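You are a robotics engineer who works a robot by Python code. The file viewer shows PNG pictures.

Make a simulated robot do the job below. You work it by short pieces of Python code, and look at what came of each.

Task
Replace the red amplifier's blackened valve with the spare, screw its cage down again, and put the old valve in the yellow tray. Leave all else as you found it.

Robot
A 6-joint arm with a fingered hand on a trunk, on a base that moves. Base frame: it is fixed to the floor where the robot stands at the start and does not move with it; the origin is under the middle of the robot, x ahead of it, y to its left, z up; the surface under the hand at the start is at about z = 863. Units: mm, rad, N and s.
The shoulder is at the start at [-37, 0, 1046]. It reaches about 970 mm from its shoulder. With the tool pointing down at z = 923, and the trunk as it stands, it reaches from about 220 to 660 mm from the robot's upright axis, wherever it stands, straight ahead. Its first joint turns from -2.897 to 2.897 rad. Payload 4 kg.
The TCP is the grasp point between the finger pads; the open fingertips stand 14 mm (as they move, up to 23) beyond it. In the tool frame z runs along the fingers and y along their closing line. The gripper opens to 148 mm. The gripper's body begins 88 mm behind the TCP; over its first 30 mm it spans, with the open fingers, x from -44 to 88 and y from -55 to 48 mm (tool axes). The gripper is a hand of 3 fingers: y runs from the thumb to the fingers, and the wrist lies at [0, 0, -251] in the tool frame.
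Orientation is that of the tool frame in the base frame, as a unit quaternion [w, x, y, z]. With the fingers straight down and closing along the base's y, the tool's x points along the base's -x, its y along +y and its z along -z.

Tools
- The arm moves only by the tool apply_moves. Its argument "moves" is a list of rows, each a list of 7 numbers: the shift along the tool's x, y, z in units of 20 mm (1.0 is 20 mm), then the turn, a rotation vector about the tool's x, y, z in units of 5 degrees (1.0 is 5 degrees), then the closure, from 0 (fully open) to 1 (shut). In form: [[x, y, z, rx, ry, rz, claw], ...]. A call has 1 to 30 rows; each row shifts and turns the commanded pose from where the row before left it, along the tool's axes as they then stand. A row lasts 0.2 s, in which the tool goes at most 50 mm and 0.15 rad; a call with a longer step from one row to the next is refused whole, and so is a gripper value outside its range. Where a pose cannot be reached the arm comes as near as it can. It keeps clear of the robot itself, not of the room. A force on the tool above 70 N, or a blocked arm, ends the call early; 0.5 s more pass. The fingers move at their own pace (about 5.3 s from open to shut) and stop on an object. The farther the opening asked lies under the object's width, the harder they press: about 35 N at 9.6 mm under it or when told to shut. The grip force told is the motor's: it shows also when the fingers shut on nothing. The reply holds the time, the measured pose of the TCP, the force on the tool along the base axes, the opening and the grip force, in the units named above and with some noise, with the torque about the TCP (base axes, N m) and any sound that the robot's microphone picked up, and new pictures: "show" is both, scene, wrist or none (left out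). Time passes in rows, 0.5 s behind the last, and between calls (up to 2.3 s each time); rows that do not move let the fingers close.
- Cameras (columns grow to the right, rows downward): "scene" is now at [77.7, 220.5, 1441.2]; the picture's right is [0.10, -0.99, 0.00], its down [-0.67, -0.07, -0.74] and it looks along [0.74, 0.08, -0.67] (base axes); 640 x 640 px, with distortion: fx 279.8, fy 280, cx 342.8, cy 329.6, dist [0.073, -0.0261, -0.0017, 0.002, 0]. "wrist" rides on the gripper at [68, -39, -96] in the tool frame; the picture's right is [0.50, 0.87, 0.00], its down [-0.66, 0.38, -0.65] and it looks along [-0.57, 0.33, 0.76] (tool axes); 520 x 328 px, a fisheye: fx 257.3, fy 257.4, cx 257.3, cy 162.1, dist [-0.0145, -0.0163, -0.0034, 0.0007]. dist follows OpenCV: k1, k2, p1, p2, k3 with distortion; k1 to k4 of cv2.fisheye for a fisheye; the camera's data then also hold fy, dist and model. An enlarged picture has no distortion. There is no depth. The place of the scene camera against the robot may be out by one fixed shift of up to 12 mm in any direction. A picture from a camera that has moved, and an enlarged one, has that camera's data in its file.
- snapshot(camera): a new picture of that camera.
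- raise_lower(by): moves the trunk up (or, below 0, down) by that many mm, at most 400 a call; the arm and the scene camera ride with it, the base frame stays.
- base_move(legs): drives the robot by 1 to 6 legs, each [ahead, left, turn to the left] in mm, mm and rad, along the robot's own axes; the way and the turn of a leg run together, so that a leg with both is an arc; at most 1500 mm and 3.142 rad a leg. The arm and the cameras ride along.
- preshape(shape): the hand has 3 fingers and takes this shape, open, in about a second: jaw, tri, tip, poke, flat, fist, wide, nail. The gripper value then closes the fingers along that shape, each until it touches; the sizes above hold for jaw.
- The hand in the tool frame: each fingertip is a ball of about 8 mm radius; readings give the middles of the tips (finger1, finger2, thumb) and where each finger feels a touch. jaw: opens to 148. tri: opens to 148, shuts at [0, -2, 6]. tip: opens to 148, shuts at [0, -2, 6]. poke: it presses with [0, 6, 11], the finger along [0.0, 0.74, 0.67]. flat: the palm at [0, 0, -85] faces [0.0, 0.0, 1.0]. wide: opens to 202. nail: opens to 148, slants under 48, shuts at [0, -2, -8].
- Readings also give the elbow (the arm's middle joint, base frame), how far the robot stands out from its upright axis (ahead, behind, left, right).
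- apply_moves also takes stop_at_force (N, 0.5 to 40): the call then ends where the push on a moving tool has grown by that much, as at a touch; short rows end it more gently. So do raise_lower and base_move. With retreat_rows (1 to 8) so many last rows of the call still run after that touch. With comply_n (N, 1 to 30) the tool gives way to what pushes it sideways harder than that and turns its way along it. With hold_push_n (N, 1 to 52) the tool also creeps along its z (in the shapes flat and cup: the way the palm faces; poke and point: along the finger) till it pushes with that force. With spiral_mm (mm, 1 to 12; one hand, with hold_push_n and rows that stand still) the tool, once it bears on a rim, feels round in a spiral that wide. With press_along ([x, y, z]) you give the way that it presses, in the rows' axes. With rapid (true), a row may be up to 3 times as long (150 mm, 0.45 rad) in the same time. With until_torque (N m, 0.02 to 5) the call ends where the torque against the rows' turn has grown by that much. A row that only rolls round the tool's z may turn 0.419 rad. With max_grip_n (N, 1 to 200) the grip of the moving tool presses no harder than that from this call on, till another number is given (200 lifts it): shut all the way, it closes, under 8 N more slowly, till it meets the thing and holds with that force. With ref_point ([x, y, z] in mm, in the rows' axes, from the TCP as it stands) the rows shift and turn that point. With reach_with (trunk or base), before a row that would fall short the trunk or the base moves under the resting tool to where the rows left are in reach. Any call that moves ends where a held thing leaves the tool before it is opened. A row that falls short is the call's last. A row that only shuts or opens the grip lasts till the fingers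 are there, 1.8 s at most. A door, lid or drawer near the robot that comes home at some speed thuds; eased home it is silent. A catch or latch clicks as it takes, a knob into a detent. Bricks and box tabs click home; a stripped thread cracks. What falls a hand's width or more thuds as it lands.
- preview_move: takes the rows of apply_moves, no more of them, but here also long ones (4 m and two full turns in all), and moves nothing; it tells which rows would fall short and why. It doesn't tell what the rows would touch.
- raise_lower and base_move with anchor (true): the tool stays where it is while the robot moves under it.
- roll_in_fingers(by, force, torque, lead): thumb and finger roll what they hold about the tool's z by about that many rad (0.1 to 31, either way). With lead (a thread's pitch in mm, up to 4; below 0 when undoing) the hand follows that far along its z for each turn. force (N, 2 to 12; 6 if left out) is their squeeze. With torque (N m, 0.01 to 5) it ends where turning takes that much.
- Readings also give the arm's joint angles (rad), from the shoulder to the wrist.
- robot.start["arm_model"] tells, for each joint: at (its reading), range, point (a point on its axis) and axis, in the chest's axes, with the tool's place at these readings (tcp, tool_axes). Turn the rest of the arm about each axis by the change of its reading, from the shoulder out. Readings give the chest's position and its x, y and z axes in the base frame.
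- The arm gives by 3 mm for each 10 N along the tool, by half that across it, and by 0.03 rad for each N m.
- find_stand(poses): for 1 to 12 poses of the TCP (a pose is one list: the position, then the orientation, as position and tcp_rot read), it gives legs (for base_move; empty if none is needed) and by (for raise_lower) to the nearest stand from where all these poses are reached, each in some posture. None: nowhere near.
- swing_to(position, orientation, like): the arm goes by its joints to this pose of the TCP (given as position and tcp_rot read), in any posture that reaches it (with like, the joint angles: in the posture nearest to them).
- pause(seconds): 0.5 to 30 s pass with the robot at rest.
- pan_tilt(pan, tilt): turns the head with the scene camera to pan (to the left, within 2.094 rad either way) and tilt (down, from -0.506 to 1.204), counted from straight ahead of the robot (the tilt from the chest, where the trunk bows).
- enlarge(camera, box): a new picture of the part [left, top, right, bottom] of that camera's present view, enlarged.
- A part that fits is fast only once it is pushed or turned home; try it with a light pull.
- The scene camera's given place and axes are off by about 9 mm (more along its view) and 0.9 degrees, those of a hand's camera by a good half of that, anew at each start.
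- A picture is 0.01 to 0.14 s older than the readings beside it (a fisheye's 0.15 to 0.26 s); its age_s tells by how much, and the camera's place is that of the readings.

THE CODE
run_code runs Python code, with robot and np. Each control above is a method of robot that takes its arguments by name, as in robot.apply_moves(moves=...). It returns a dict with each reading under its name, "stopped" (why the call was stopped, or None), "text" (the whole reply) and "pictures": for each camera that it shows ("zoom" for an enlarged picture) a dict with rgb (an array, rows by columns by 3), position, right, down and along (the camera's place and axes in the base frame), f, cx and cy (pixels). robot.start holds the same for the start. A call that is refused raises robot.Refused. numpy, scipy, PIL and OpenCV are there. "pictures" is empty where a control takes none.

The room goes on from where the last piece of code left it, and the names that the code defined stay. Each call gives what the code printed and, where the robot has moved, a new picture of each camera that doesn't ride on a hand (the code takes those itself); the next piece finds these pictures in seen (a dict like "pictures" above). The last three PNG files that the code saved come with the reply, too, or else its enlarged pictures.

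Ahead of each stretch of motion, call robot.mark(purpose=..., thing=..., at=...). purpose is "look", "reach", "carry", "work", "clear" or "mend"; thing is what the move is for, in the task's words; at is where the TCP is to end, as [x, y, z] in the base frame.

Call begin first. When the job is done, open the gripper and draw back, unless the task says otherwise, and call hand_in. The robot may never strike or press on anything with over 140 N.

Request:
begin()

```text
The code runs in /workdir/runs/start0.
clock: 0.0
position: [344.2, 190.3, 1149.0]
tcp_rot: [0.0, 0.0, 1.0, 0.0]
contact_force: [0.6, 0.6, 0.3]
ft_torque: [-0.03, -0.04, 0.04]
finger_gap: 147.9
grip_force: 0.1
shape: jaw
fingertips: [[71.0, 41.1, 5.5], [-71.4, 41.1, 5.9], [0.5, -82.0, 6.1]]
joint angles: [-0.546, -0.047, 0.0, 1.611, -0.094, 1.424, -1.018]
elbow: [49.9, 11.2, 1412.5]
trunk travel left (down, up): [-198.0, 119.0]
robot x, y, heading: [-1.4, 0.3, -0.0]
stands out: [427.0, 309.0, 330.0, 260.0]
chest position: [-66.3, -0.3, 1051.1]
chest axes: [[0.9837, 0.0, -0.1797], [0.0, 1.0, 0.0], [0.1797, 0.0, 0.9837]]
head pan, tilt: [0.103, 0.735]
at 0 s; pictures: scene
```

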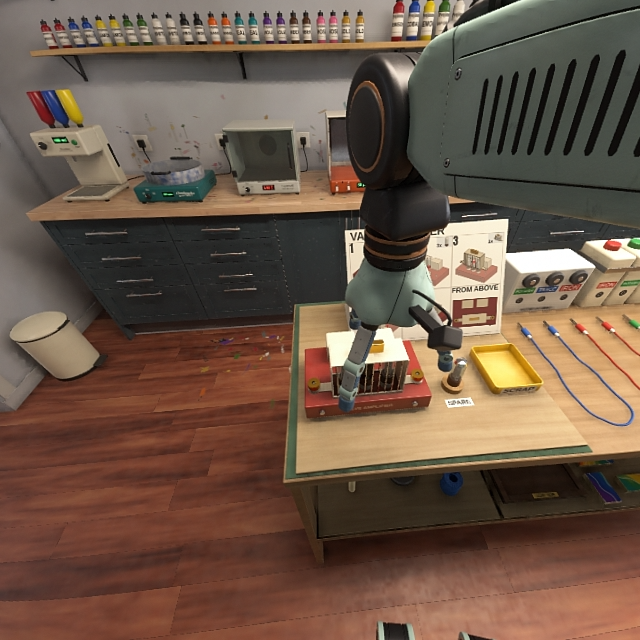

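```python
from PIL import Image
import json
print({k:(v if k not in('pictures','text') else None) for k,v in robot.start.items()})
def save(p,name,scale=1):
    im=Image.fromarray(np.asarray(p['rgb']).astype(np.uint8))
    if scale!=1: im=im.resize((int(im.width*scale),int(im.height*scale)),Image.LANCZOS)
    im.save(name)
def meta(p): return {k:v for k,v in p.items() if k!='rgb'}
z1=robot.enlarge(camera='scene',box=[290,300,450,460])['pictures']['zoom'];save(z1,'z1.png');print(meta(z1),z1['rgb'].shape)
z2=robot.enlarge(camera='scene',box=[340,200,520,380])['pictures']['zoom'];save(z2,'z2.png')
w=robot.snapshot(camera='wrist')['pictures']['wrist'];save(w,'w.png',2);print(meta(w))
```

```text
{'stopped': None, 'text': None, 'clock': 0.0, 'position': [344.2, 190.3, 1149.0], 'tcp_rot': [0.0, 0.0, 1.0, 0.0], 'contact_force': [0.6, 0.6, 0.3], 'ft_torque': [-0.03, -0.04, 0.04], 'finger_gap': 147.9, 'grip_force': 0.1, 'shape': 'jaw', 'fingertips': [[71.0, 41.1, 5.5], [-71.4, 41.1, 5.9], [0.5, -82.0, 6.1]], 'joint angles': [-0.546, -0.047, 0.0, 1.611, -0.094, 1.424, -1.018], 'elbow': [49.9, 11.2, 1412.5], 'trunk travel left (down, up)': [-198.0, 119.0], 'robot x, y, heading': [-1.4, 0.3, -0.0], 'stands out': [427.0, 309.0, 330.0, 260.0], 'chest position': [-66.3, -0.3, 1051.1], 'chest axes': [[0.9837, 0.0, -0.1797], [0.0, 1.0, 0.0], [0.1797, 0.0, 0.9837]], 'head pan, tilt': [0.103, 0.735], 'pictures': None, 'arm_model': {'at': [-0.54699, -0.04747, 0.0, 1.61111, -0.09477, 1.42384, -1.01735], 'range': [[-2.86234, 2.86234], [-1.46608, 2.05949], [0.0, 0.0], [0.03491, 2.56563], [-2.86234, 2.86234], [-2.00713, 2.00713], [-3.00197, 3.00197]], 'point': [[30.0, 0.0, -167.5], [30.0, 0.0, 0.0], [25.5, -2.8, 112.2], [47.3, 10.5, 375.8], [141.5, 67.9, 414.6], [342.2, 190.1, 416.3], [354.8,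 190.1, 347.4]], 'axis': [[0.0, 0.0, -1.0], [-0.5201, 0.8541, 0.0], [0.0, 0.0, 0.0], [-0.5201, 0.8541, 0.0], [0.8541, 0.5201, 0.0071], [-0.5172, 0.8506, -0.0946], [0.1797, -0.0001, -0.9837]], 'slides': [False, False, False, False, False, False, False], 'tcp': [387.3, 190.1, 169.7], 'tool_axes': [[-0.9837, -0.0001, -0.1797], [-0.0001, 1.0, -0.0001], [0.1797, -0.0001, -0.9837]]}}
{'position': array([  77.7,  220.5, 1441.2]), 'right': array([ 0.1031, -0.9947,  0.    ]), 'down': array([-0.6674, -0.0692, -0.7415]), 'along': array([ 0.7375,  0.0765, -0.671 ]), 'f': 1130.4, 'cx': 212.6, 'cy': 119.7, 'age_s': 0.021} (640, 640, 3)
{'position': array([ 275.9,  150.5, 1245. ]), 'right': array([-5.001e-01,  8.660e-01,  2.000e-04]), 'down': array([0.6546, 0.3779, 0.6547]), 'along': array([ 0.5669,  0.3275, -0.7558]), 'f': 257.3, 'cx': 257.3, 'cy': 162.1, 'fy': 257.4, 'dist': array([-0.0145, -0.0163, -0.0034,  0.0007]), 'model': 'fisheye', 'age_s': 0.172}
at 0 s; pictures: z1.png, z2.png, w.png
```

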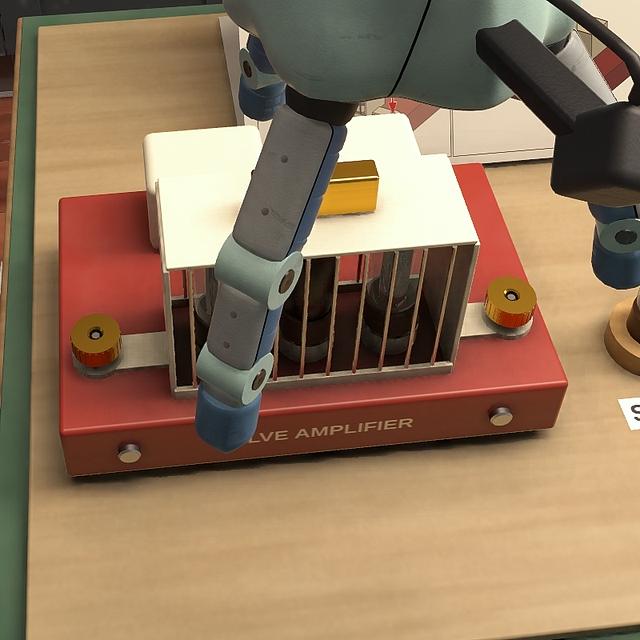

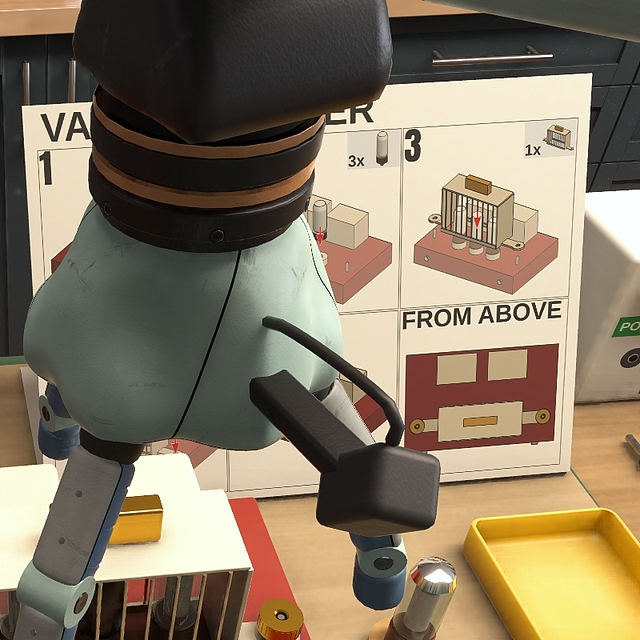

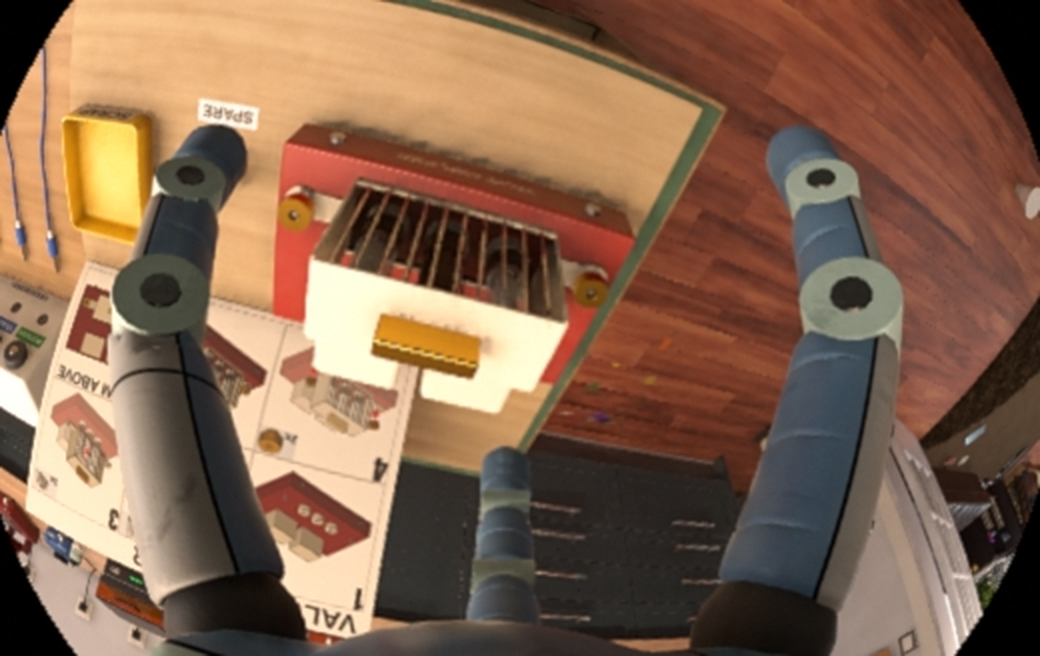

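```python
def zoom(cam,box,name,scale=1):
    z=robot.enlarge(camera=cam,box=[int(b) for b in box])['pictures']['zoom'];save(z,name,scale);return z
zs=zoom('scene',[430,325,560,425],'z1.png')
zw1=zoom('wrist',[130,50,330,215],'z2.png');print(meta(zw1),zw1['rgb'].shape)
zw2=zoom('wrist',[10,120,220,328],'z3.png')
```

```text
{'position': array([ 275.9,  150.5, 1245. ]), 'right': array([-5.001e-01,  8.660e-01,  2.000e-04]), 'down': array([0.6546, 0.3779, 0.6547]), 'along': array([ 0.5669,  0.3275, -0.7558]), 'f': 575.8, 'cx': 339.4, 'cy': 343.2, 'age_s': 0.172} (520, 520, 3)
at 0 s; pictures: z1.png, z2.png, z3.png
```

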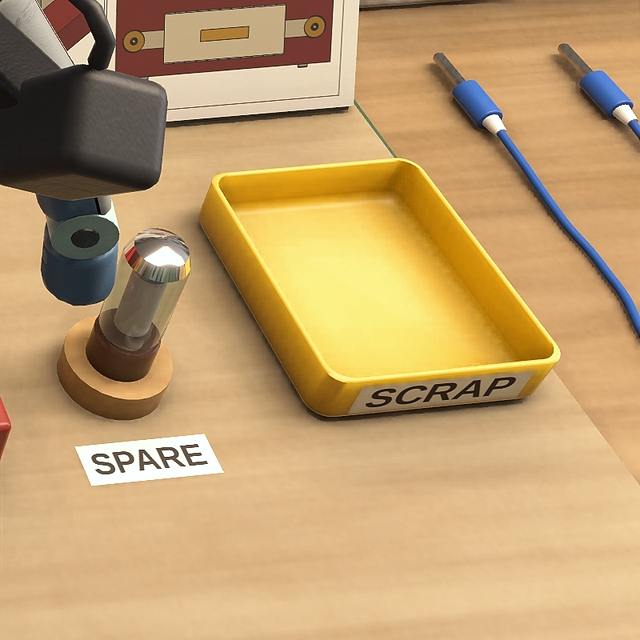

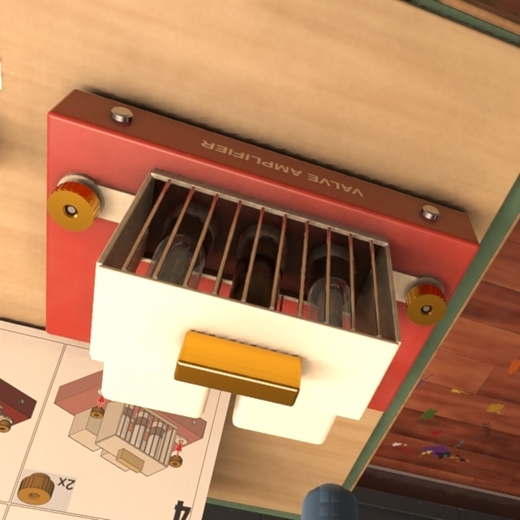

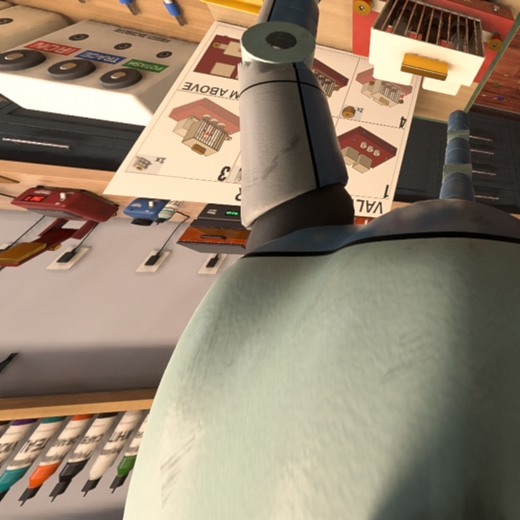

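```python
import cv2
from scipy.spatial.transform import Rotation as Rot
np.set_printoptions(precision=2,suppress=True)
def ray(p,u,v):
    f=p['f'];fy=p.get('fy',f)
    if p.get('dist') is not None:
        K=np.array([[f,0,p['cx']],[0,fy,p['cy']],[0,0,1.]])
        pt=np.array([[[u,v]]],float)
        if p.get('model')=='fisheye': x,y=cv2.fisheye.undistortPoints(pt,K,np.array(p['dist'],float))[0,0]
        else: x,y=cv2.undistortPoints(pt,K,np.array(p['dist'],float))[0,0]
    else: x,y=(u-p['cx'])/f,(v-p['cy'])/fy
    d=np.array(p['right'])*x+np.array(p['down'])*y+np.array(p['along'])
    return np.array(p['position'],float),d/np.linalg.norm(d)
def onz(p,u,v,z):
    o,d=ray(p,u,v);return o+d*(z-o[2])/d[2]
def tri(*obs):
    A=np.zeros((3,3));b=np.zeros(3);rs=[]
    for p,u,v in obs:
        o,d=ray(p,u,v);M=np.eye(3)-np.outer(d,d);A+=M;b+=M@o;rs.append((o,M))
    X=np.linalg.solve(A,b)
    return X,[round(float(np.linalg.norm(M@(X-o))),2) for o,M in rs]
def proj(p,X):
    d=np.array(X,float)-np.array(p['position'])
    c=np.array([d@np.array(p['right']),d@np.array(p['down']),d@np.array(p['along'])])
    f=p['f'];fy=p.get('fy',f)
    if p.get('dist') is not None:
        K=np.array([[f,0,p['cx']],[0,fy,p['cy']],[0,0,1.]])
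        if p.get('model')=='fisheye': return cv2.fisheye.projectPoints(c.reshape(1,1,3),np.zeros(3),np.zeros(3),K,np.array(p['dist'],float))[0].ravel()
        return cv2.projectPoints(c.reshape(1,1,3),np.zeros(3),np.zeros(3),K,np.array(p['dist'],float))[0].ravel()
    return np.array([p['cx']+f*c[0]/c[2],p['cy']+fy*c[1]/c[2]])
for n,a,b in [('Lnut',(95,333),(426,309)),('Rnut',(511,295),(71,211)),('cageFL',(166,270),(399,345)),('cageFR',(479,243),(97,264)),('ampFLtop',(60,432),(477,244)),('ampFRtop',(568,383),(49,113)),('knobL',(129,455),(430,211)),('knobR',(500,417),(122,113))]:
    print(n,tri((z1,*a),(zw1,*b)))
zl=zoom('scene',[298,368,330,400],'z1.png')
zr=zoom('scene',[402,360,434,392],'z2.png')
zm=zoom('scene',[345,335,415,405],'z3.png')
```

```text
Lnut (array([459.08, 326.32, 925.12]), [0.86, 0.86])
Rnut (array([474.05, 101.66, 969.39]), [0.87, 0.87])
cageFL (array([ 437.29,  280.84, 1010.87]), [0.64, 0.64])
cageFR (array([ 453.77,  128.75, 1028.55]), [1.91, 1.91])
ampFLtop (array([410.28, 338.42, 898.98]), [1.2, 1.2])
ampFRtop (array([442.69,  71.59, 940.21]), [0.94, 0.94])
knobL (array([411.47, 301.72, 881.86]), [0.17, 0.17])
knobR (array([438.85, 100.93, 909.42]), [0.08, 0.08])
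at 0 s; pictures: z1.png, z2.png, z3.png
```

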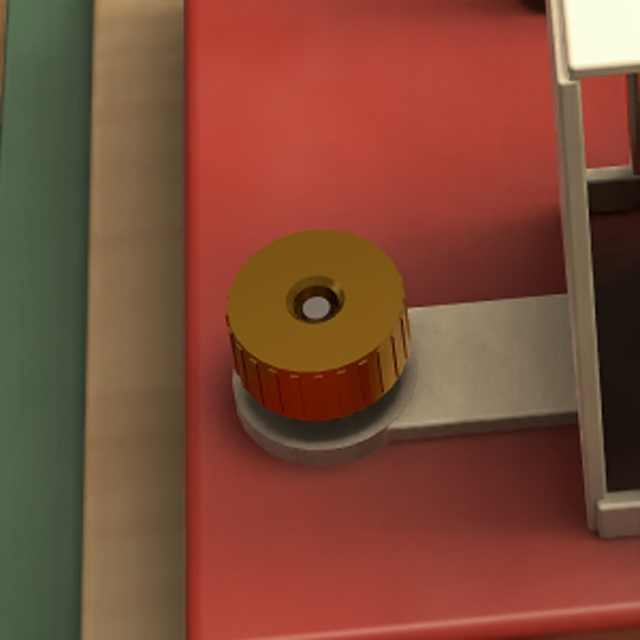

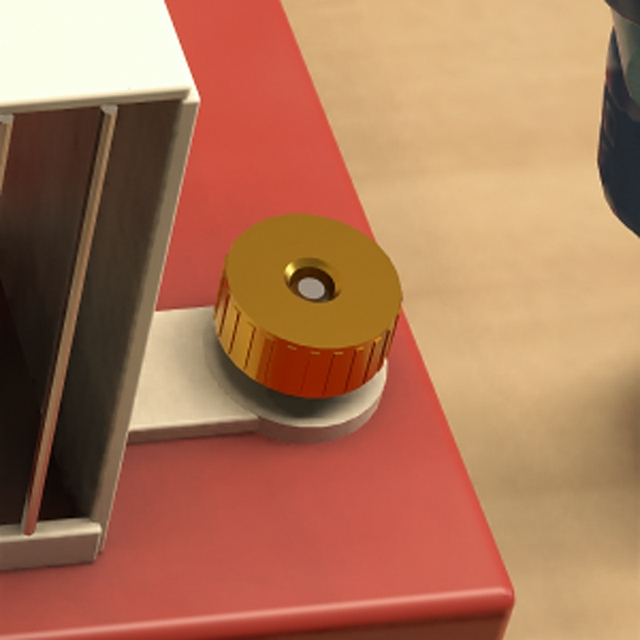

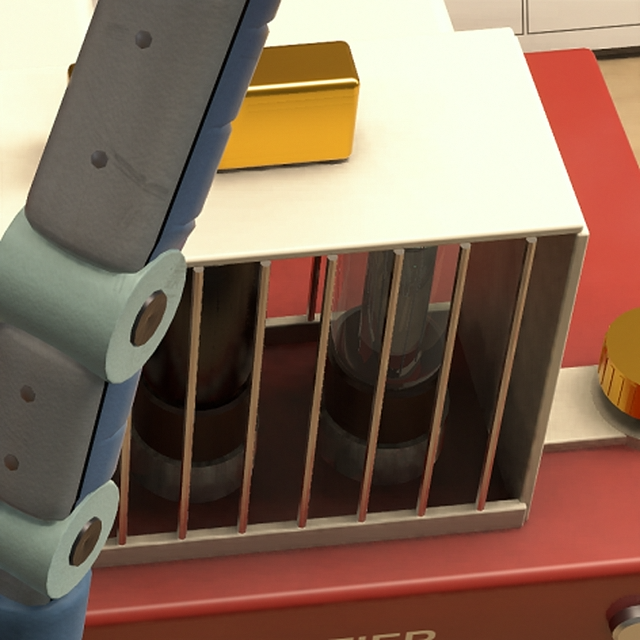

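```python
sc0=robot.snapshot(camera='scene')['pictures']['scene'];print(meta(sc0))
for n,uv in [('botFL',(70,477)),('botFR',(554,426))]: print(n,onz(z1,*uv,866))
print('wrist bot',onz(zw1,470,213,866),onz(zw1,76,89,866))
for z in (895,900,905,910):
    print(z,'top',onz(z1,60,432,z),onz(z1,568,383,z),onz(z1,60,198,z),onz(z1,483,164,z),'| w',onz(zw1,477,244,z),onz(zw1,49,113,z))
for z in (915,920,925,930):
    print(z,'nuts',onz(zl,316,299,z),onz(zr,311,279,z),'| w',onz(zw1,426,309,z),onz(zw1,71,211,z), 'dia',np.linalg.norm(onz(zl,227,305,z)-onz(zl,406,295,z)))
for z in (990,1000,1010):
    print(z,'cage',onz(z1,166,270,z),onz(z1,479,243,z),onz(z1,447,154,z),'| w',onz(zw1,399,345,z),onz(zw1,97,264,z))
print('cage bottom',onz(z1,172,399,903),onz(z1,454,373,903))
for n,uv in [('table FL',(283,482)),('mat FL',(296,473)),('mat FR',(591,446)),('mat BL',(300,306)),('sheet R',(501,334)),('sheet L',(349,343))]: print(n,onz(sc0,*uv,863))
print('spare',onz(zs,113,378,863),'label',onz(zs,150,460,863))
print('tray',[onz(zs,*uv,885) for uv in [(212,175),(408,158),(562,358),(335,383)]])
save(sc0,'s.png',2)
```

```text
{'position': array([  77.7,  220.5, 1441.2]), 'right': array([ 0.1 , -0.99,  0.  ]), 'down': array([-0.67, -0.07, -0.74]), 'along': array([ 0.74,  0.08, -0.67]), 'f': 279.8, 'cx': 342.8, 'cy': 329.6, 'fy': 280.0, 'dist': array([ 0.07, -0.03, -0.  ,  0.  ,  0.  ]), 'model': 'radial', 'age_s': 0.021}
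botFL [403.96 334.93 866.  ]
botFR [465.46  60.41 866.  ]
wrist bot [403.99 334.37 866.  ] [459.68  65.09 866.  ]
895 top [413.95 340.02 895.  ] [475.49  57.13 895.  ] [589.87 376.25 895.  ] [651.95  92.43 895.  ] | w [410.74 339.63 895.  ] [467.61  60.96 895.  ]
900 top [410.87 338.93 900.  ] [471.84  58.63 900.  ] [585.18 374.83 900.  ] [646.69  93.6  900.  ] | w [408.81 336.93 900.  ] [464.87  62.24 900.  ]
905 top [407.8  337.84 905.  ] [468.2   60.12 905.  ] [580.49 373.4  905.  ] [641.43  94.77 905.  ] | w [406.89 334.23 905.  ] [462.14  63.52 905.  ]
910 top [404.72 336.74 910.  ] [464.56  61.62 910.  ] [575.8  371.98 910.  ] [636.18  95.94 910.  ] | w [404.96 331.53 910.  ] [459.4  64.8 910. ]
915 nuts [467.71 328.56 915.  ] [520.86  88.59 915.  ] | w [463.94 331.27 915.  ] [512.5   91.17 915.  ] dia 28.617042738931826
920 nuts [464.   327.54 920.  ] [516.65  89.84 920.  ] | w [461.09 328.53 920.  ] [508.91  92.07 920.  ] dia 28.345121010131656
925 nuts [460.29 326.51 925.  ] [512.44  91.1  925.  ] | w [458.24 325.79 925.  ] [505.33  92.96 925.  ] dia 28.07319928133149
930 nuts [456.59 325.48 930.  ] [508.23  92.35 930.  ] | w [455.39 323.05 930.  ] [501.74  93.86 930.  ] dia 27.801277552531264
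990 cage [455.57 284.   990.  ] [491.17 121.2  990.  ] [558.26 134.71 990.  ] | w [450.87 292.02 990.  ] [483.11 123.66 990.  ]
1000 cage [ 447.19  282.59 1000.  ] [ 482.   123.4 1000. ] [ 547.61  136.61 1000.  ] | w [ 444.01  286.47 1000.  ] [ 474.98  124.71 1000.  ]
1010 cage [ 438.82  281.18 1010.  ] [ 472.84  125.6  1010.  ] [ 536.96  138.51 1010.  ] | w [ 437.15  280.92 1010.  ] [ 466.86  125.76 1010.  ]
cage bottom [436.14 280.44 903.  ] [469.84 123.15 903.  ]
table FL [272.02 355.26 863.  ]
mat FL [290.03 334.4  863.  ]
mat FR [ 411.76 -253.8   863.  ]
mat BL [816.64 443.03 863.  ]
sheet R [ 741.51 -181.14  863.  ]
sheet L [657.01 262.37 863.  ]
spare [531.84  -5.41 863.  ] label [486.14 -14.08 863.  ]
tray [array([656.09, -73.64, 885.  ]), array([ 680.34, -182.46,  885.  ]), array([ 548.37, -210.71,  885.  ]), array([522.33, -99.4 , 885.  ])]
at 0 s; pictures: s.png
```

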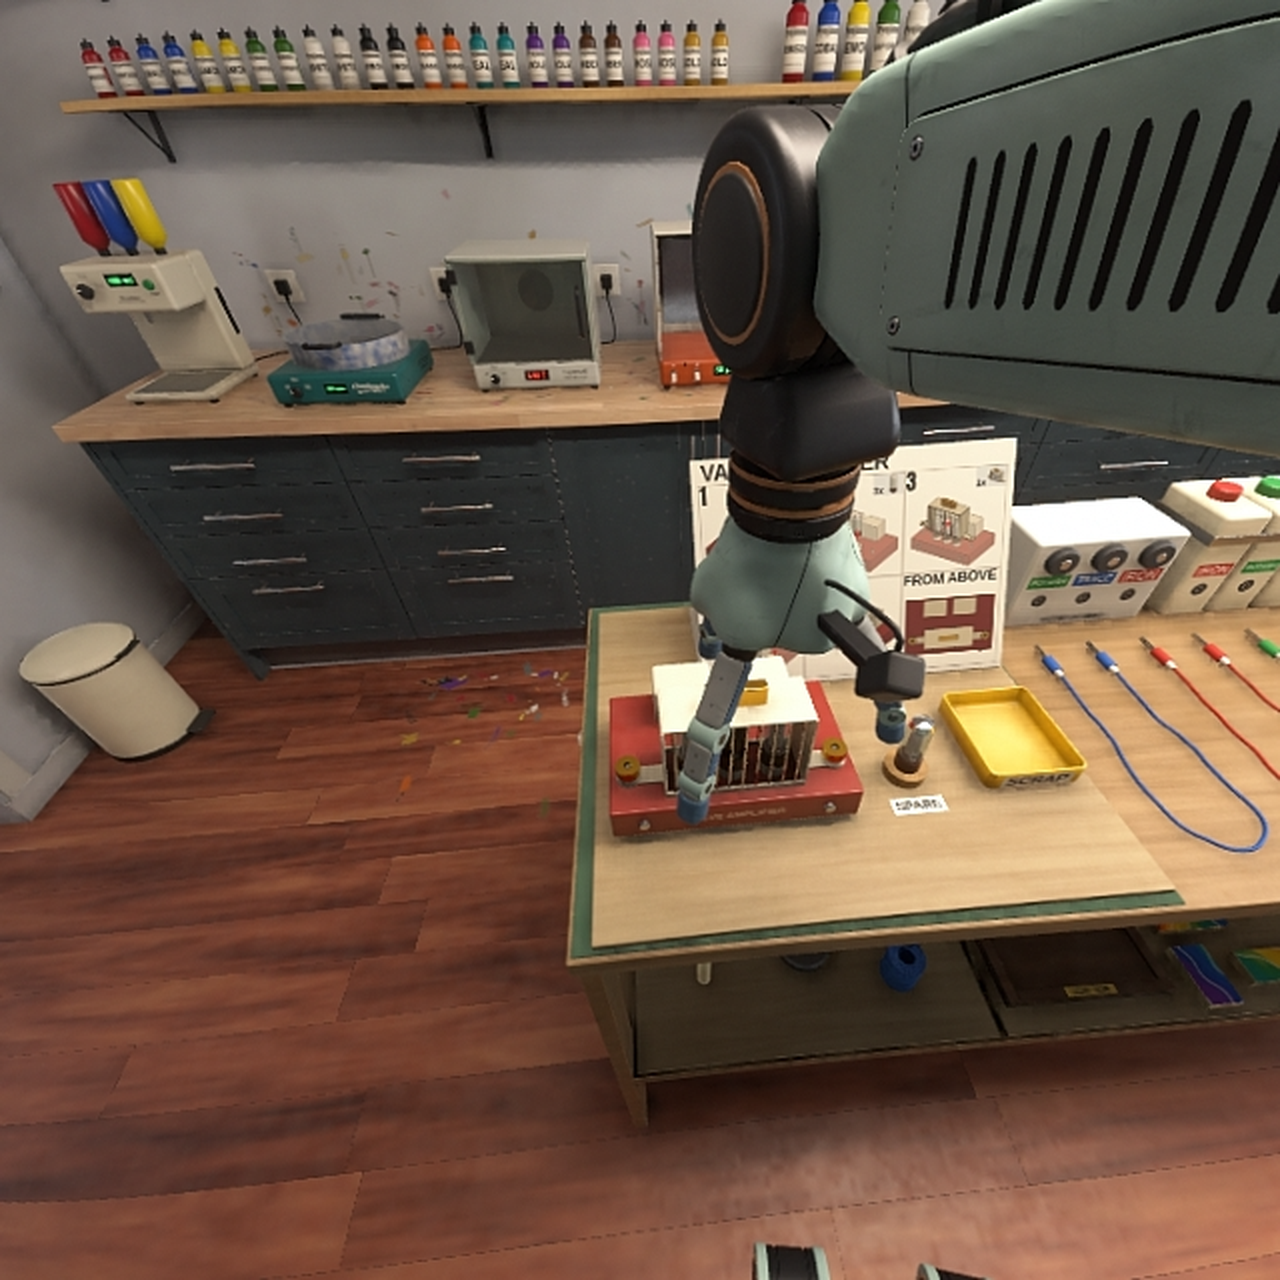

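```python
def Rq(q): return Rot.from_quat([q[1],q[2],q[3],q[0]])
R0=Rq([0,0,1,0])
def Ryaw(deg): return Rot.from_euler('z',deg,degrees=True)*R0
def yaw_of(R):
    return (R*R0.inv()).as_euler('zyx',degrees=True)
S={'p':np.array(robot.start['position'],float),'R':R0,'c':0.0,'last':robot.start}
LOG=[]
def rep(r,full=False):
    S['last']=r;LOG.append({k:v for k,v in r.items() if k!='pictures'})
    if full: print(r['text'])
    else:
        print({k:r.get(k) for k in ('stopped','clock','position','contact_force','ft_torque','finger_gap','grip_force','fingertips')},'ypr',yaw_of(Rq(r['tcp_rot'])))
        ex={k:v for k,v in r.items() if k not in robot.start}
        if ex: print(ex)
    return r
def clos(gap): return float(np.clip(1-gap/148.,0,1))
def rows_from(poses,p=None,R=None):
    p=S['p'].copy() if p is None else p;R=S['R'] if R is None else R;rows=[]
    for q,Q,c in poses:
        d=R.inv().apply(np.array(q)-p)/20.;rv=np.degrees((R.inv()*Q).as_rotvec())/5.
        rows.append([float(x) for x in (*d,*rv,c)]);p=np.array(q,float);R=Q
    return rows
def path(pts,R1=None,c1=None,step=30,rstep=0.12,rad=30,n=None,rspan=(0,1),cspan=(0,0.0)):
    """smooth path through pts (corners rounded), eased at both ends"""
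    P=[S['p'].copy()]+[np.array(q,float) for q in pts]
    D=[P[0]]
    for i in range(1,len(P)-1):
        a,b,c=P[i-1],P[i],P[i+1];r=min(rad,np.linalg.norm(b-a)/2,np.linalg.norm(c-b)/2)
        s=b+(a-b)/np.linalg.norm(a-b)*r;e=b+(c-b)/np.linalg.norm(c-b)*r
        for t in np.linspace(0,1,12): D.append((1-t)**2*s+2*t*(1-t)*b+t*t*e)
    D.append(P[-1]);D=np.array(D)
    L=np.r_[0,np.cumsum(np.linalg.norm(np.diff(D,axis=0),axis=1))]
    Ra=S['R'];R1=Ra if R1 is None else R1;rv=(Ra.inv()*R1).as_rotvec()
    c0=S['c'];c1=c0 if c1 is None else c1
    if n is None: n=int(np.ceil(1.3*max(L[-1]/step,np.linalg.norm(rv)/rstep/(rspan[1]-rspan[0]))))
    n=max(n,1);out=[]
    for k in range(1,n+1):
        t=k/n;s=0.4*t+0.6*(3*t*t-2*t**3)
        q=np.array([np.interp(s*L[-1],L,D[:,j]) for j in range(3)]) if L[-1]>1e-9 else D[-1]
        sr=np.clip((s-rspan[0])/(rspan[1]-rspan[0]),0,1)
        sc=1. if s>=cspan[1] else np.clip((s-cspan[0])/max(cspan[1]-cspan[0],1e-9),0,1)
        out.append((q,Ra*Rot.from_rotvec(rv*sr),c0+(c1-c0)*sc))
    return out
def run(poses,full=False,**kw):
    r=robot.apply_moves(moves=rows_from(poses),**kw)
    S['p'],S['R'],S['c']=np.array(poses[-1][0],float),poses[-1][1],poses[-1][2]
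    rep(r,full)
    if r['stopped']: 
        S['p']=np.array(r['position'],float);print('STOPPED',r['stopped'])
    return r
TH=12.2
eu=np.array([np.cos(np.radians(TH)),np.sin(np.radians(TH)),0]);ev=np.array([-eu[1],eu[0],0]);ez=np.array([0,0,1.])
w0=w
robot.mark(purpose='reach',thing='left cage nut',at=[459,326,925])
r=rep(robot.preshape(shape='tip'),True)
ps=path([[459,326,1050]],Ryaw(TH-60),clos(50))
print(len(ps),robot.preview_move(moves=rows_from(ps))['text'])
```

```text
clock: 0.9
position: [344.2, 190.3, 1149.0]
tcp_rot: [0.0, 0.0, 1.0, 0.0]
contact_force: [0.4, -0.4, -0.9]
ft_torque: [0.02, 0.0, -0.02]
finger_gap: 147.9
grip_force: 0.0
shape: tip
fingertips: [[71.0, 41.1, 5.5], [-71.4, 41.1, 5.9], [0.5, -82.0, 6.1]]
joint angles: [-0.546, -0.047, 0.0, 1.611, -0.094, 1.424, -1.018]
elbow: [49.9, 11.2, 1412.5]
trunk travel left (down, up): [-198.0, 119.0]
robot x, y, heading: [-1.4, 0.3, -0.0]
stands out: [427.0, 309.0, 330.0, 260.0]
chest position: [-66.3, -0.3, 1051.1]
chest axes: [[0.9837, 0.0, -0.1797], [0.0, 1.0, 0.0], [0.1797, 0.0, 0.9837]]
head pan, tilt: [0.103, 0.735]
10 every row is in reach
fingertips at the last pose, as now bent (base frame): [[442.0, 406.0, 1044.0], [537.0, 301.0, 1044.0], [399.0, 271.0, 1044.0]]
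at 1 s; pictures: scene
```

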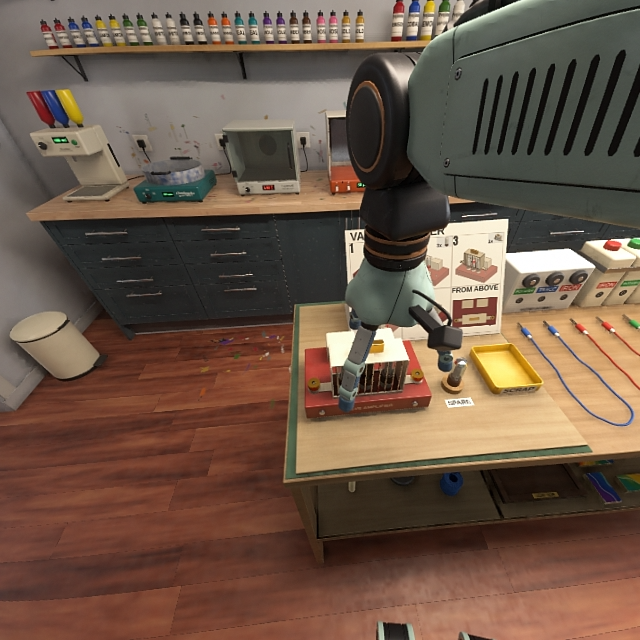

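```python
robot.mark(purpose='reach',thing='left cage nut',at=[459,326,1040])
r=run(path([[459,326,1040]],Ryaw(TH-60),clos(50),n=16),True)
w1=robot.snapshot(camera='wrist')['pictures']['wrist'];save(w1,'w.png',2);print(meta(w1))
sc1=robot.snapshot(camera='scene')['pictures']['scene'];print(meta(sc1))
za=zoom('scene',[250,270,440,460],'z1.png')
zb=zoom('scene',[345,205,515,350],'z2.png')
```

```text
clock: 4.6
position: [459.8, 326.5, 1041.1]
tcp_rot: [-0.001, 0.407, 0.913, 0.0]
contact_force: [0.5, -0.1, 0.4]
ft_torque: [0.02, 0.0, -0.01]
finger_gap: 49.8
grip_force: 0.1
shape: tip
fingertips: [[29.3, 15.6, 6.3], [-29.3, 15.7, 6.1], [0.2, -32.9, 6.9]]
joint angles: [-0.63, 0.475, 0.0, 1.164, -0.106, 1.361, -0.087]
elbow: [183.6, 119.1, 1326.8]
joints allow a turn about the tool's z of: [2.967, -2.793]
trunk travel left (down, up): [-198.0, 119.0]
robot x, y, heading: [-1.4, 0.3, -0.0]
stands out: [530.0, 309.0, 396.0, 260.0]
chest position: [-66.5, -0.5, 1051.1]
chest axes: [[0.9837, 0.0001, -0.1796], [0.0, 1.0, 0.0001], [0.1796, -0.0001, 0.9837]]
head pan, tilt: [0.103, 0.735]
{'position': array([ 384.4,  350.1, 1136.7]), 'right': array([ 0.31,  0.95, -0.  ]), 'down': array([ 0.72, -0.23,  0.65]), 'along': array([ 0.62, -0.2 , -0.76]), 'f': 257.3, 'cx': 257.3, 'cy': 162.1, 'fy': 257.4, 'dist': array([-0.01, -0.02, -0.  ,  0.  ]), 'model': 'fisheye', 'age_s': 0.155}
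{'position': array([  77.5,  220.3, 1441.2]), 'right': array([ 0.1 , -0.99, -0.  ]), 'down': array([-0.67, -0.07, -0.74]), 'along': array([ 0.74,  0.08, -0.67]), 'f': 279.8, 'cx': 342.8, 'cy': 329.6, 'fy': 280.0, 'dist': array([ 0.07, -0.03, -0.  ,  0.  ,  0.  ]), 'model': 'radial', 'age_s': 0.037}
at 5 s; pictures: scene, w.png, z1.png, z2.png
```

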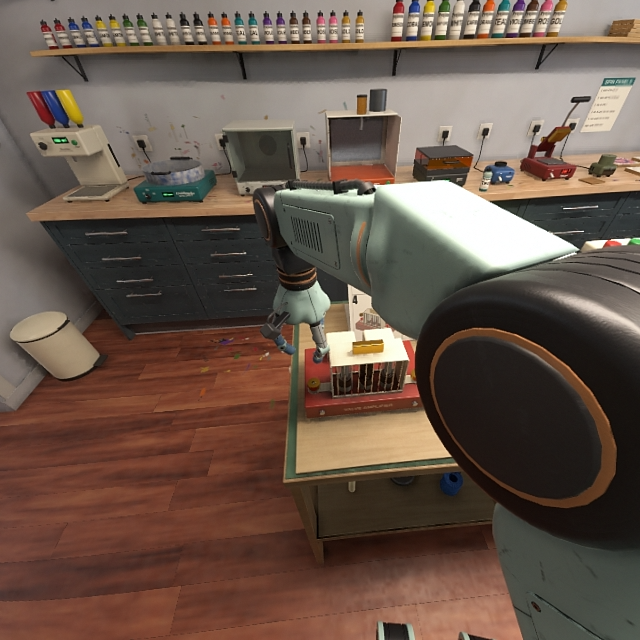

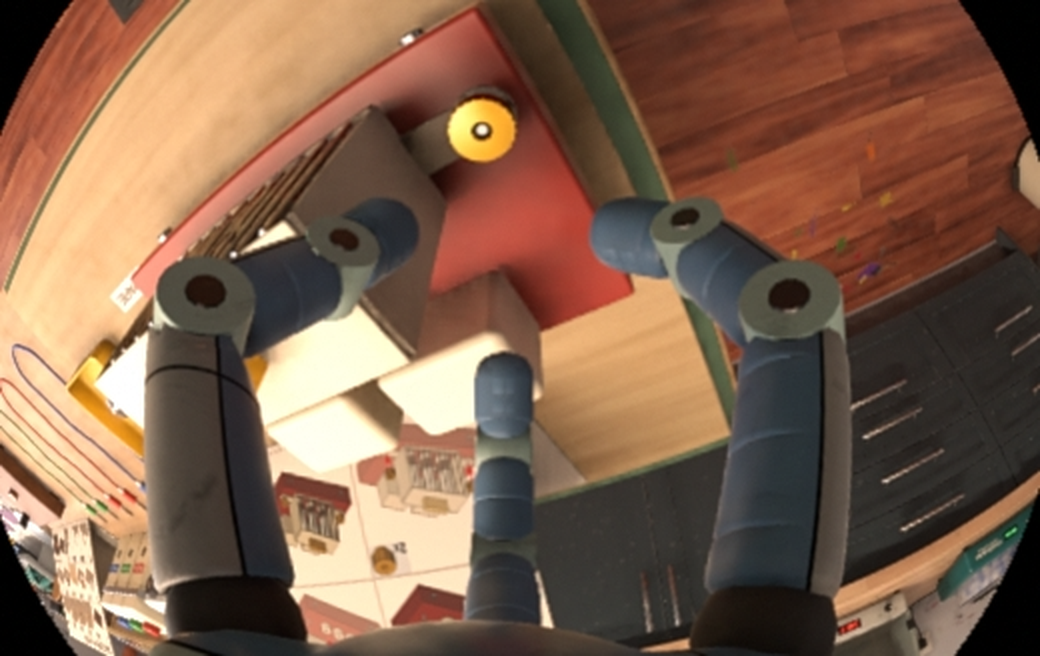

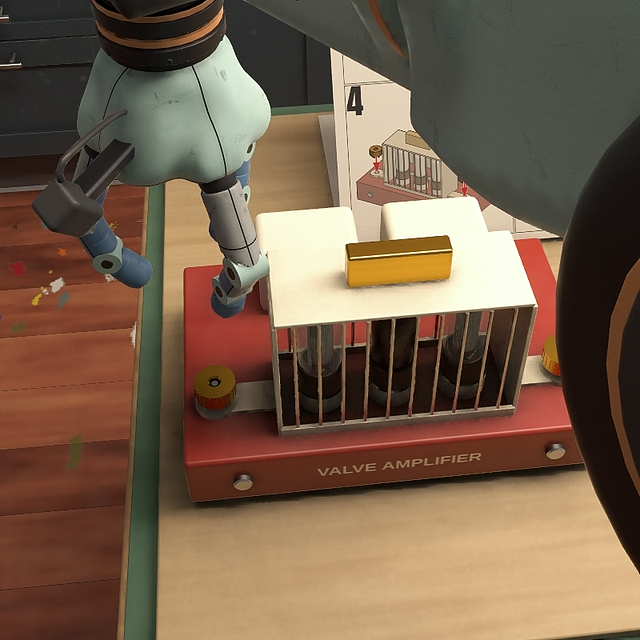

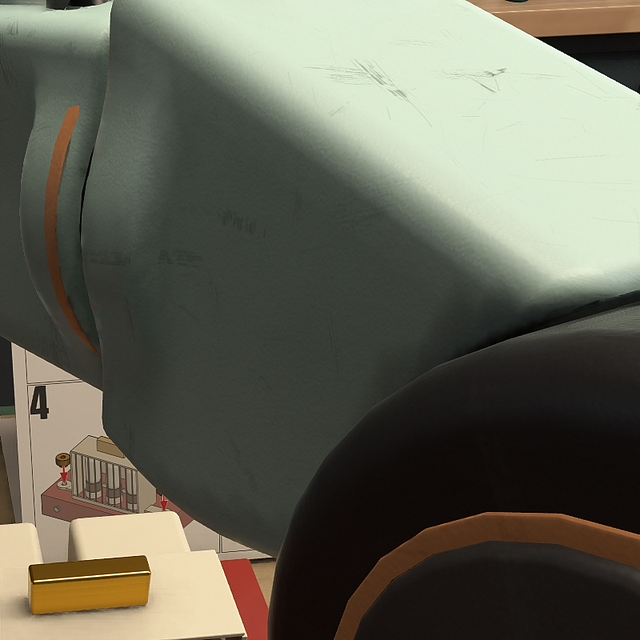

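```python
T0=(np.array(robot.start['position']),Rq(robot.start['tcp_rot']))
T1=(np.array(r['position']),Rq(r['tcp_rot']))
def toolray(p,T,u,v):
    o,d=ray(p,u,v);return T[1].inv().apply(o-T[0]),T[1].inv().apply(d)
def finger_pt(p,T,u,v,ang,off):
    o,d=toolray(p,T,u,v);e=np.array([np.cos(np.radians(ang)),np.sin(np.radians(ang)),0]);n=np.array([-e[1],e[0],0])
    if o@n<0:n=-n
    t=(off-o@n)/(d@n);X=o+t*d;return np.array([X@e,X[2]])
for nm,uv,a in [('thumb k1',(205,292),-90),('thumb k2',(343,239),-90),('f1 k1',(789,294),30),('f1 k2',(684,217),30)]:
    print(nm,finger_pt(w1,T1,uv[0]/2,uv[1]/2,a,10))
for t in r['fingertips']: print(proj(w1,T1[0]+T1[1].apply(t))*2, proj(za,T1[0]+T1[1].apply(t)))
zw3=zoom('wrist',[150,0,330,180],'z1.png',2)
zw4=zoom('wrist',[120,140,340,328],'z2.png',2)
zc=zoom('scene',[295,315,425,425],'z3.png',2)
```

```text
thumb k1 [ 60.72 -41.62]
thumb k2 [ 44.45 -14.95]
f1 k1 [ 54.08 -37.83]
f1 k2 [44.41 -6.07]
[639.14 239.57] [144.9  273.29]
[514.73 387.81] [229.21 232.37]
[399.08 241.28] [231.06 302.13]
at 5 s; pictures: z1.png, z2.png, z3.png
```

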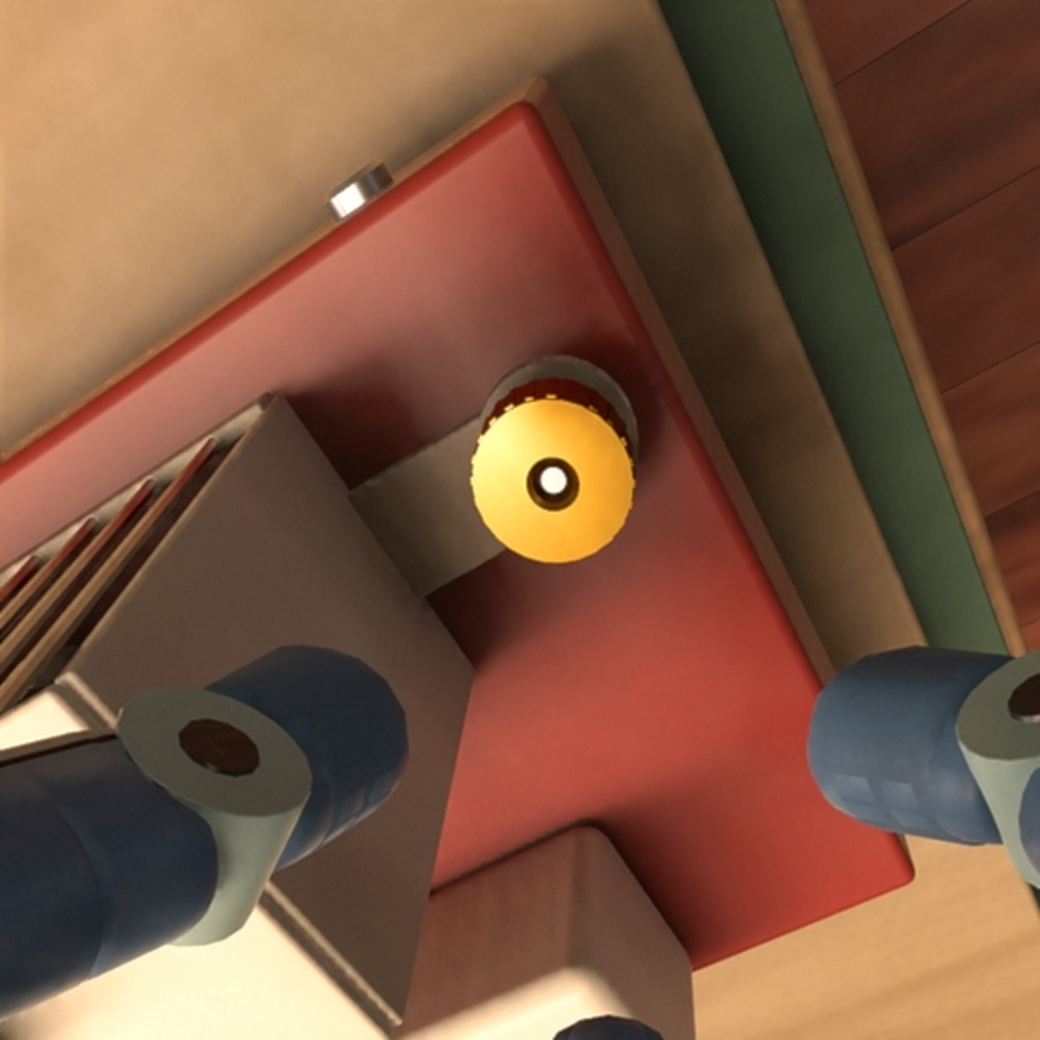

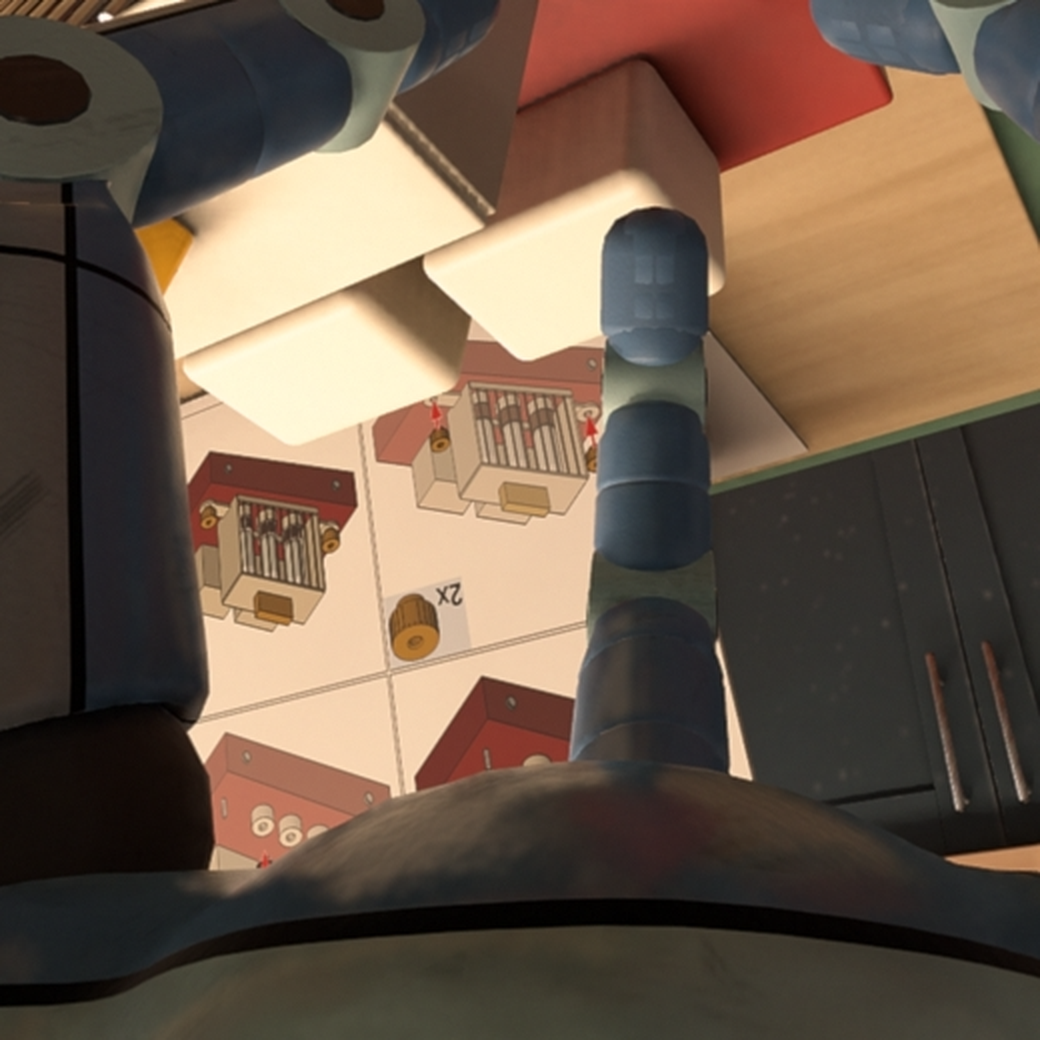

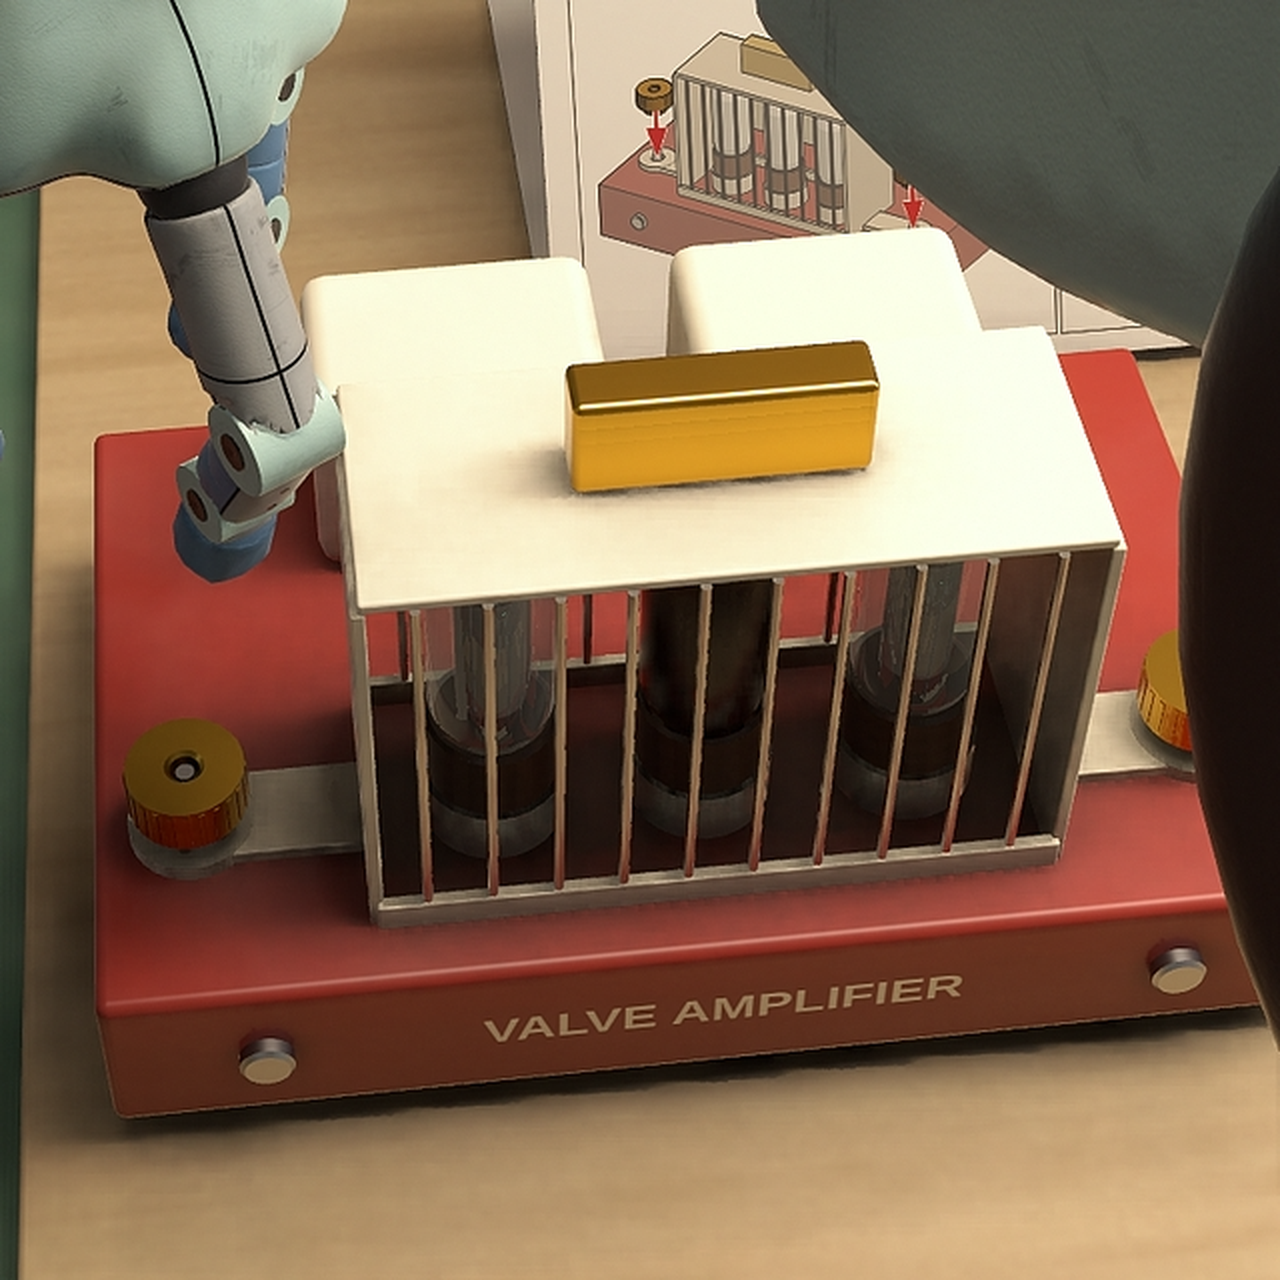

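```python
from scipy.optimize import least_squares
from PIL import ImageDraw
def camR(p): return np.array([p['right'],p['down'],p['along']],float).T
def corr(p,c):
    Rc=camR(p);R2=Rc@Rot.from_rotvec(np.radians(c[3:6])).as_matrix()
    q=dict(p);q['position']=np.array(p['position'])+Rc@c[:3];q['right'],q['down'],q['along']=R2.T;return q
def grid(p,name,pts,half=20,sc=8,cols=4):
    im=Image.fromarray(np.asarray(p['rgb']).astype(np.uint8));W=2*half*sc
    out=Image.new('RGB',(W*min(cols,len(pts)),W*((len(pts)+cols-1)//cols)))
    for i,(u,v) in enumerate(pts):
        x0,y0=int(round(u))-half,int(round(v))-half
        c=im.crop((x0,y0,x0+2*half,y0+2*half)).resize((W,W),Image.BICUBIC);d=ImageDraw.Draw(c)
        x,y=(u-x0+.5)*sc,(v-y0+.5)*sc
        d.line([x-8,y,x+8,y],fill=(0,255,255));d.line([x,y-8,x,y+8],fill=(0,255,255));d.text((2,2),'%d: %.1f %.1f'%(i,u,v),fill=(0,255,0))
        out.paste(c,((i%cols)*W,(i//cols)*W))
    out.save(name)
zw5=zoom('wrist',[70,80,220,230],'z1.png',2)
zw6=zoom('wrist',[285,80,435,230],'z2.png',2)
zd=zoom('scene',[255,295,335,375],'z3.png',2)
print(zw3['f'],zw3['cx'],zw3['cy'])
```

```text
592.8 315.6 475.9
at 5 s; pictures: z1.png, z2.png, z3.png
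```

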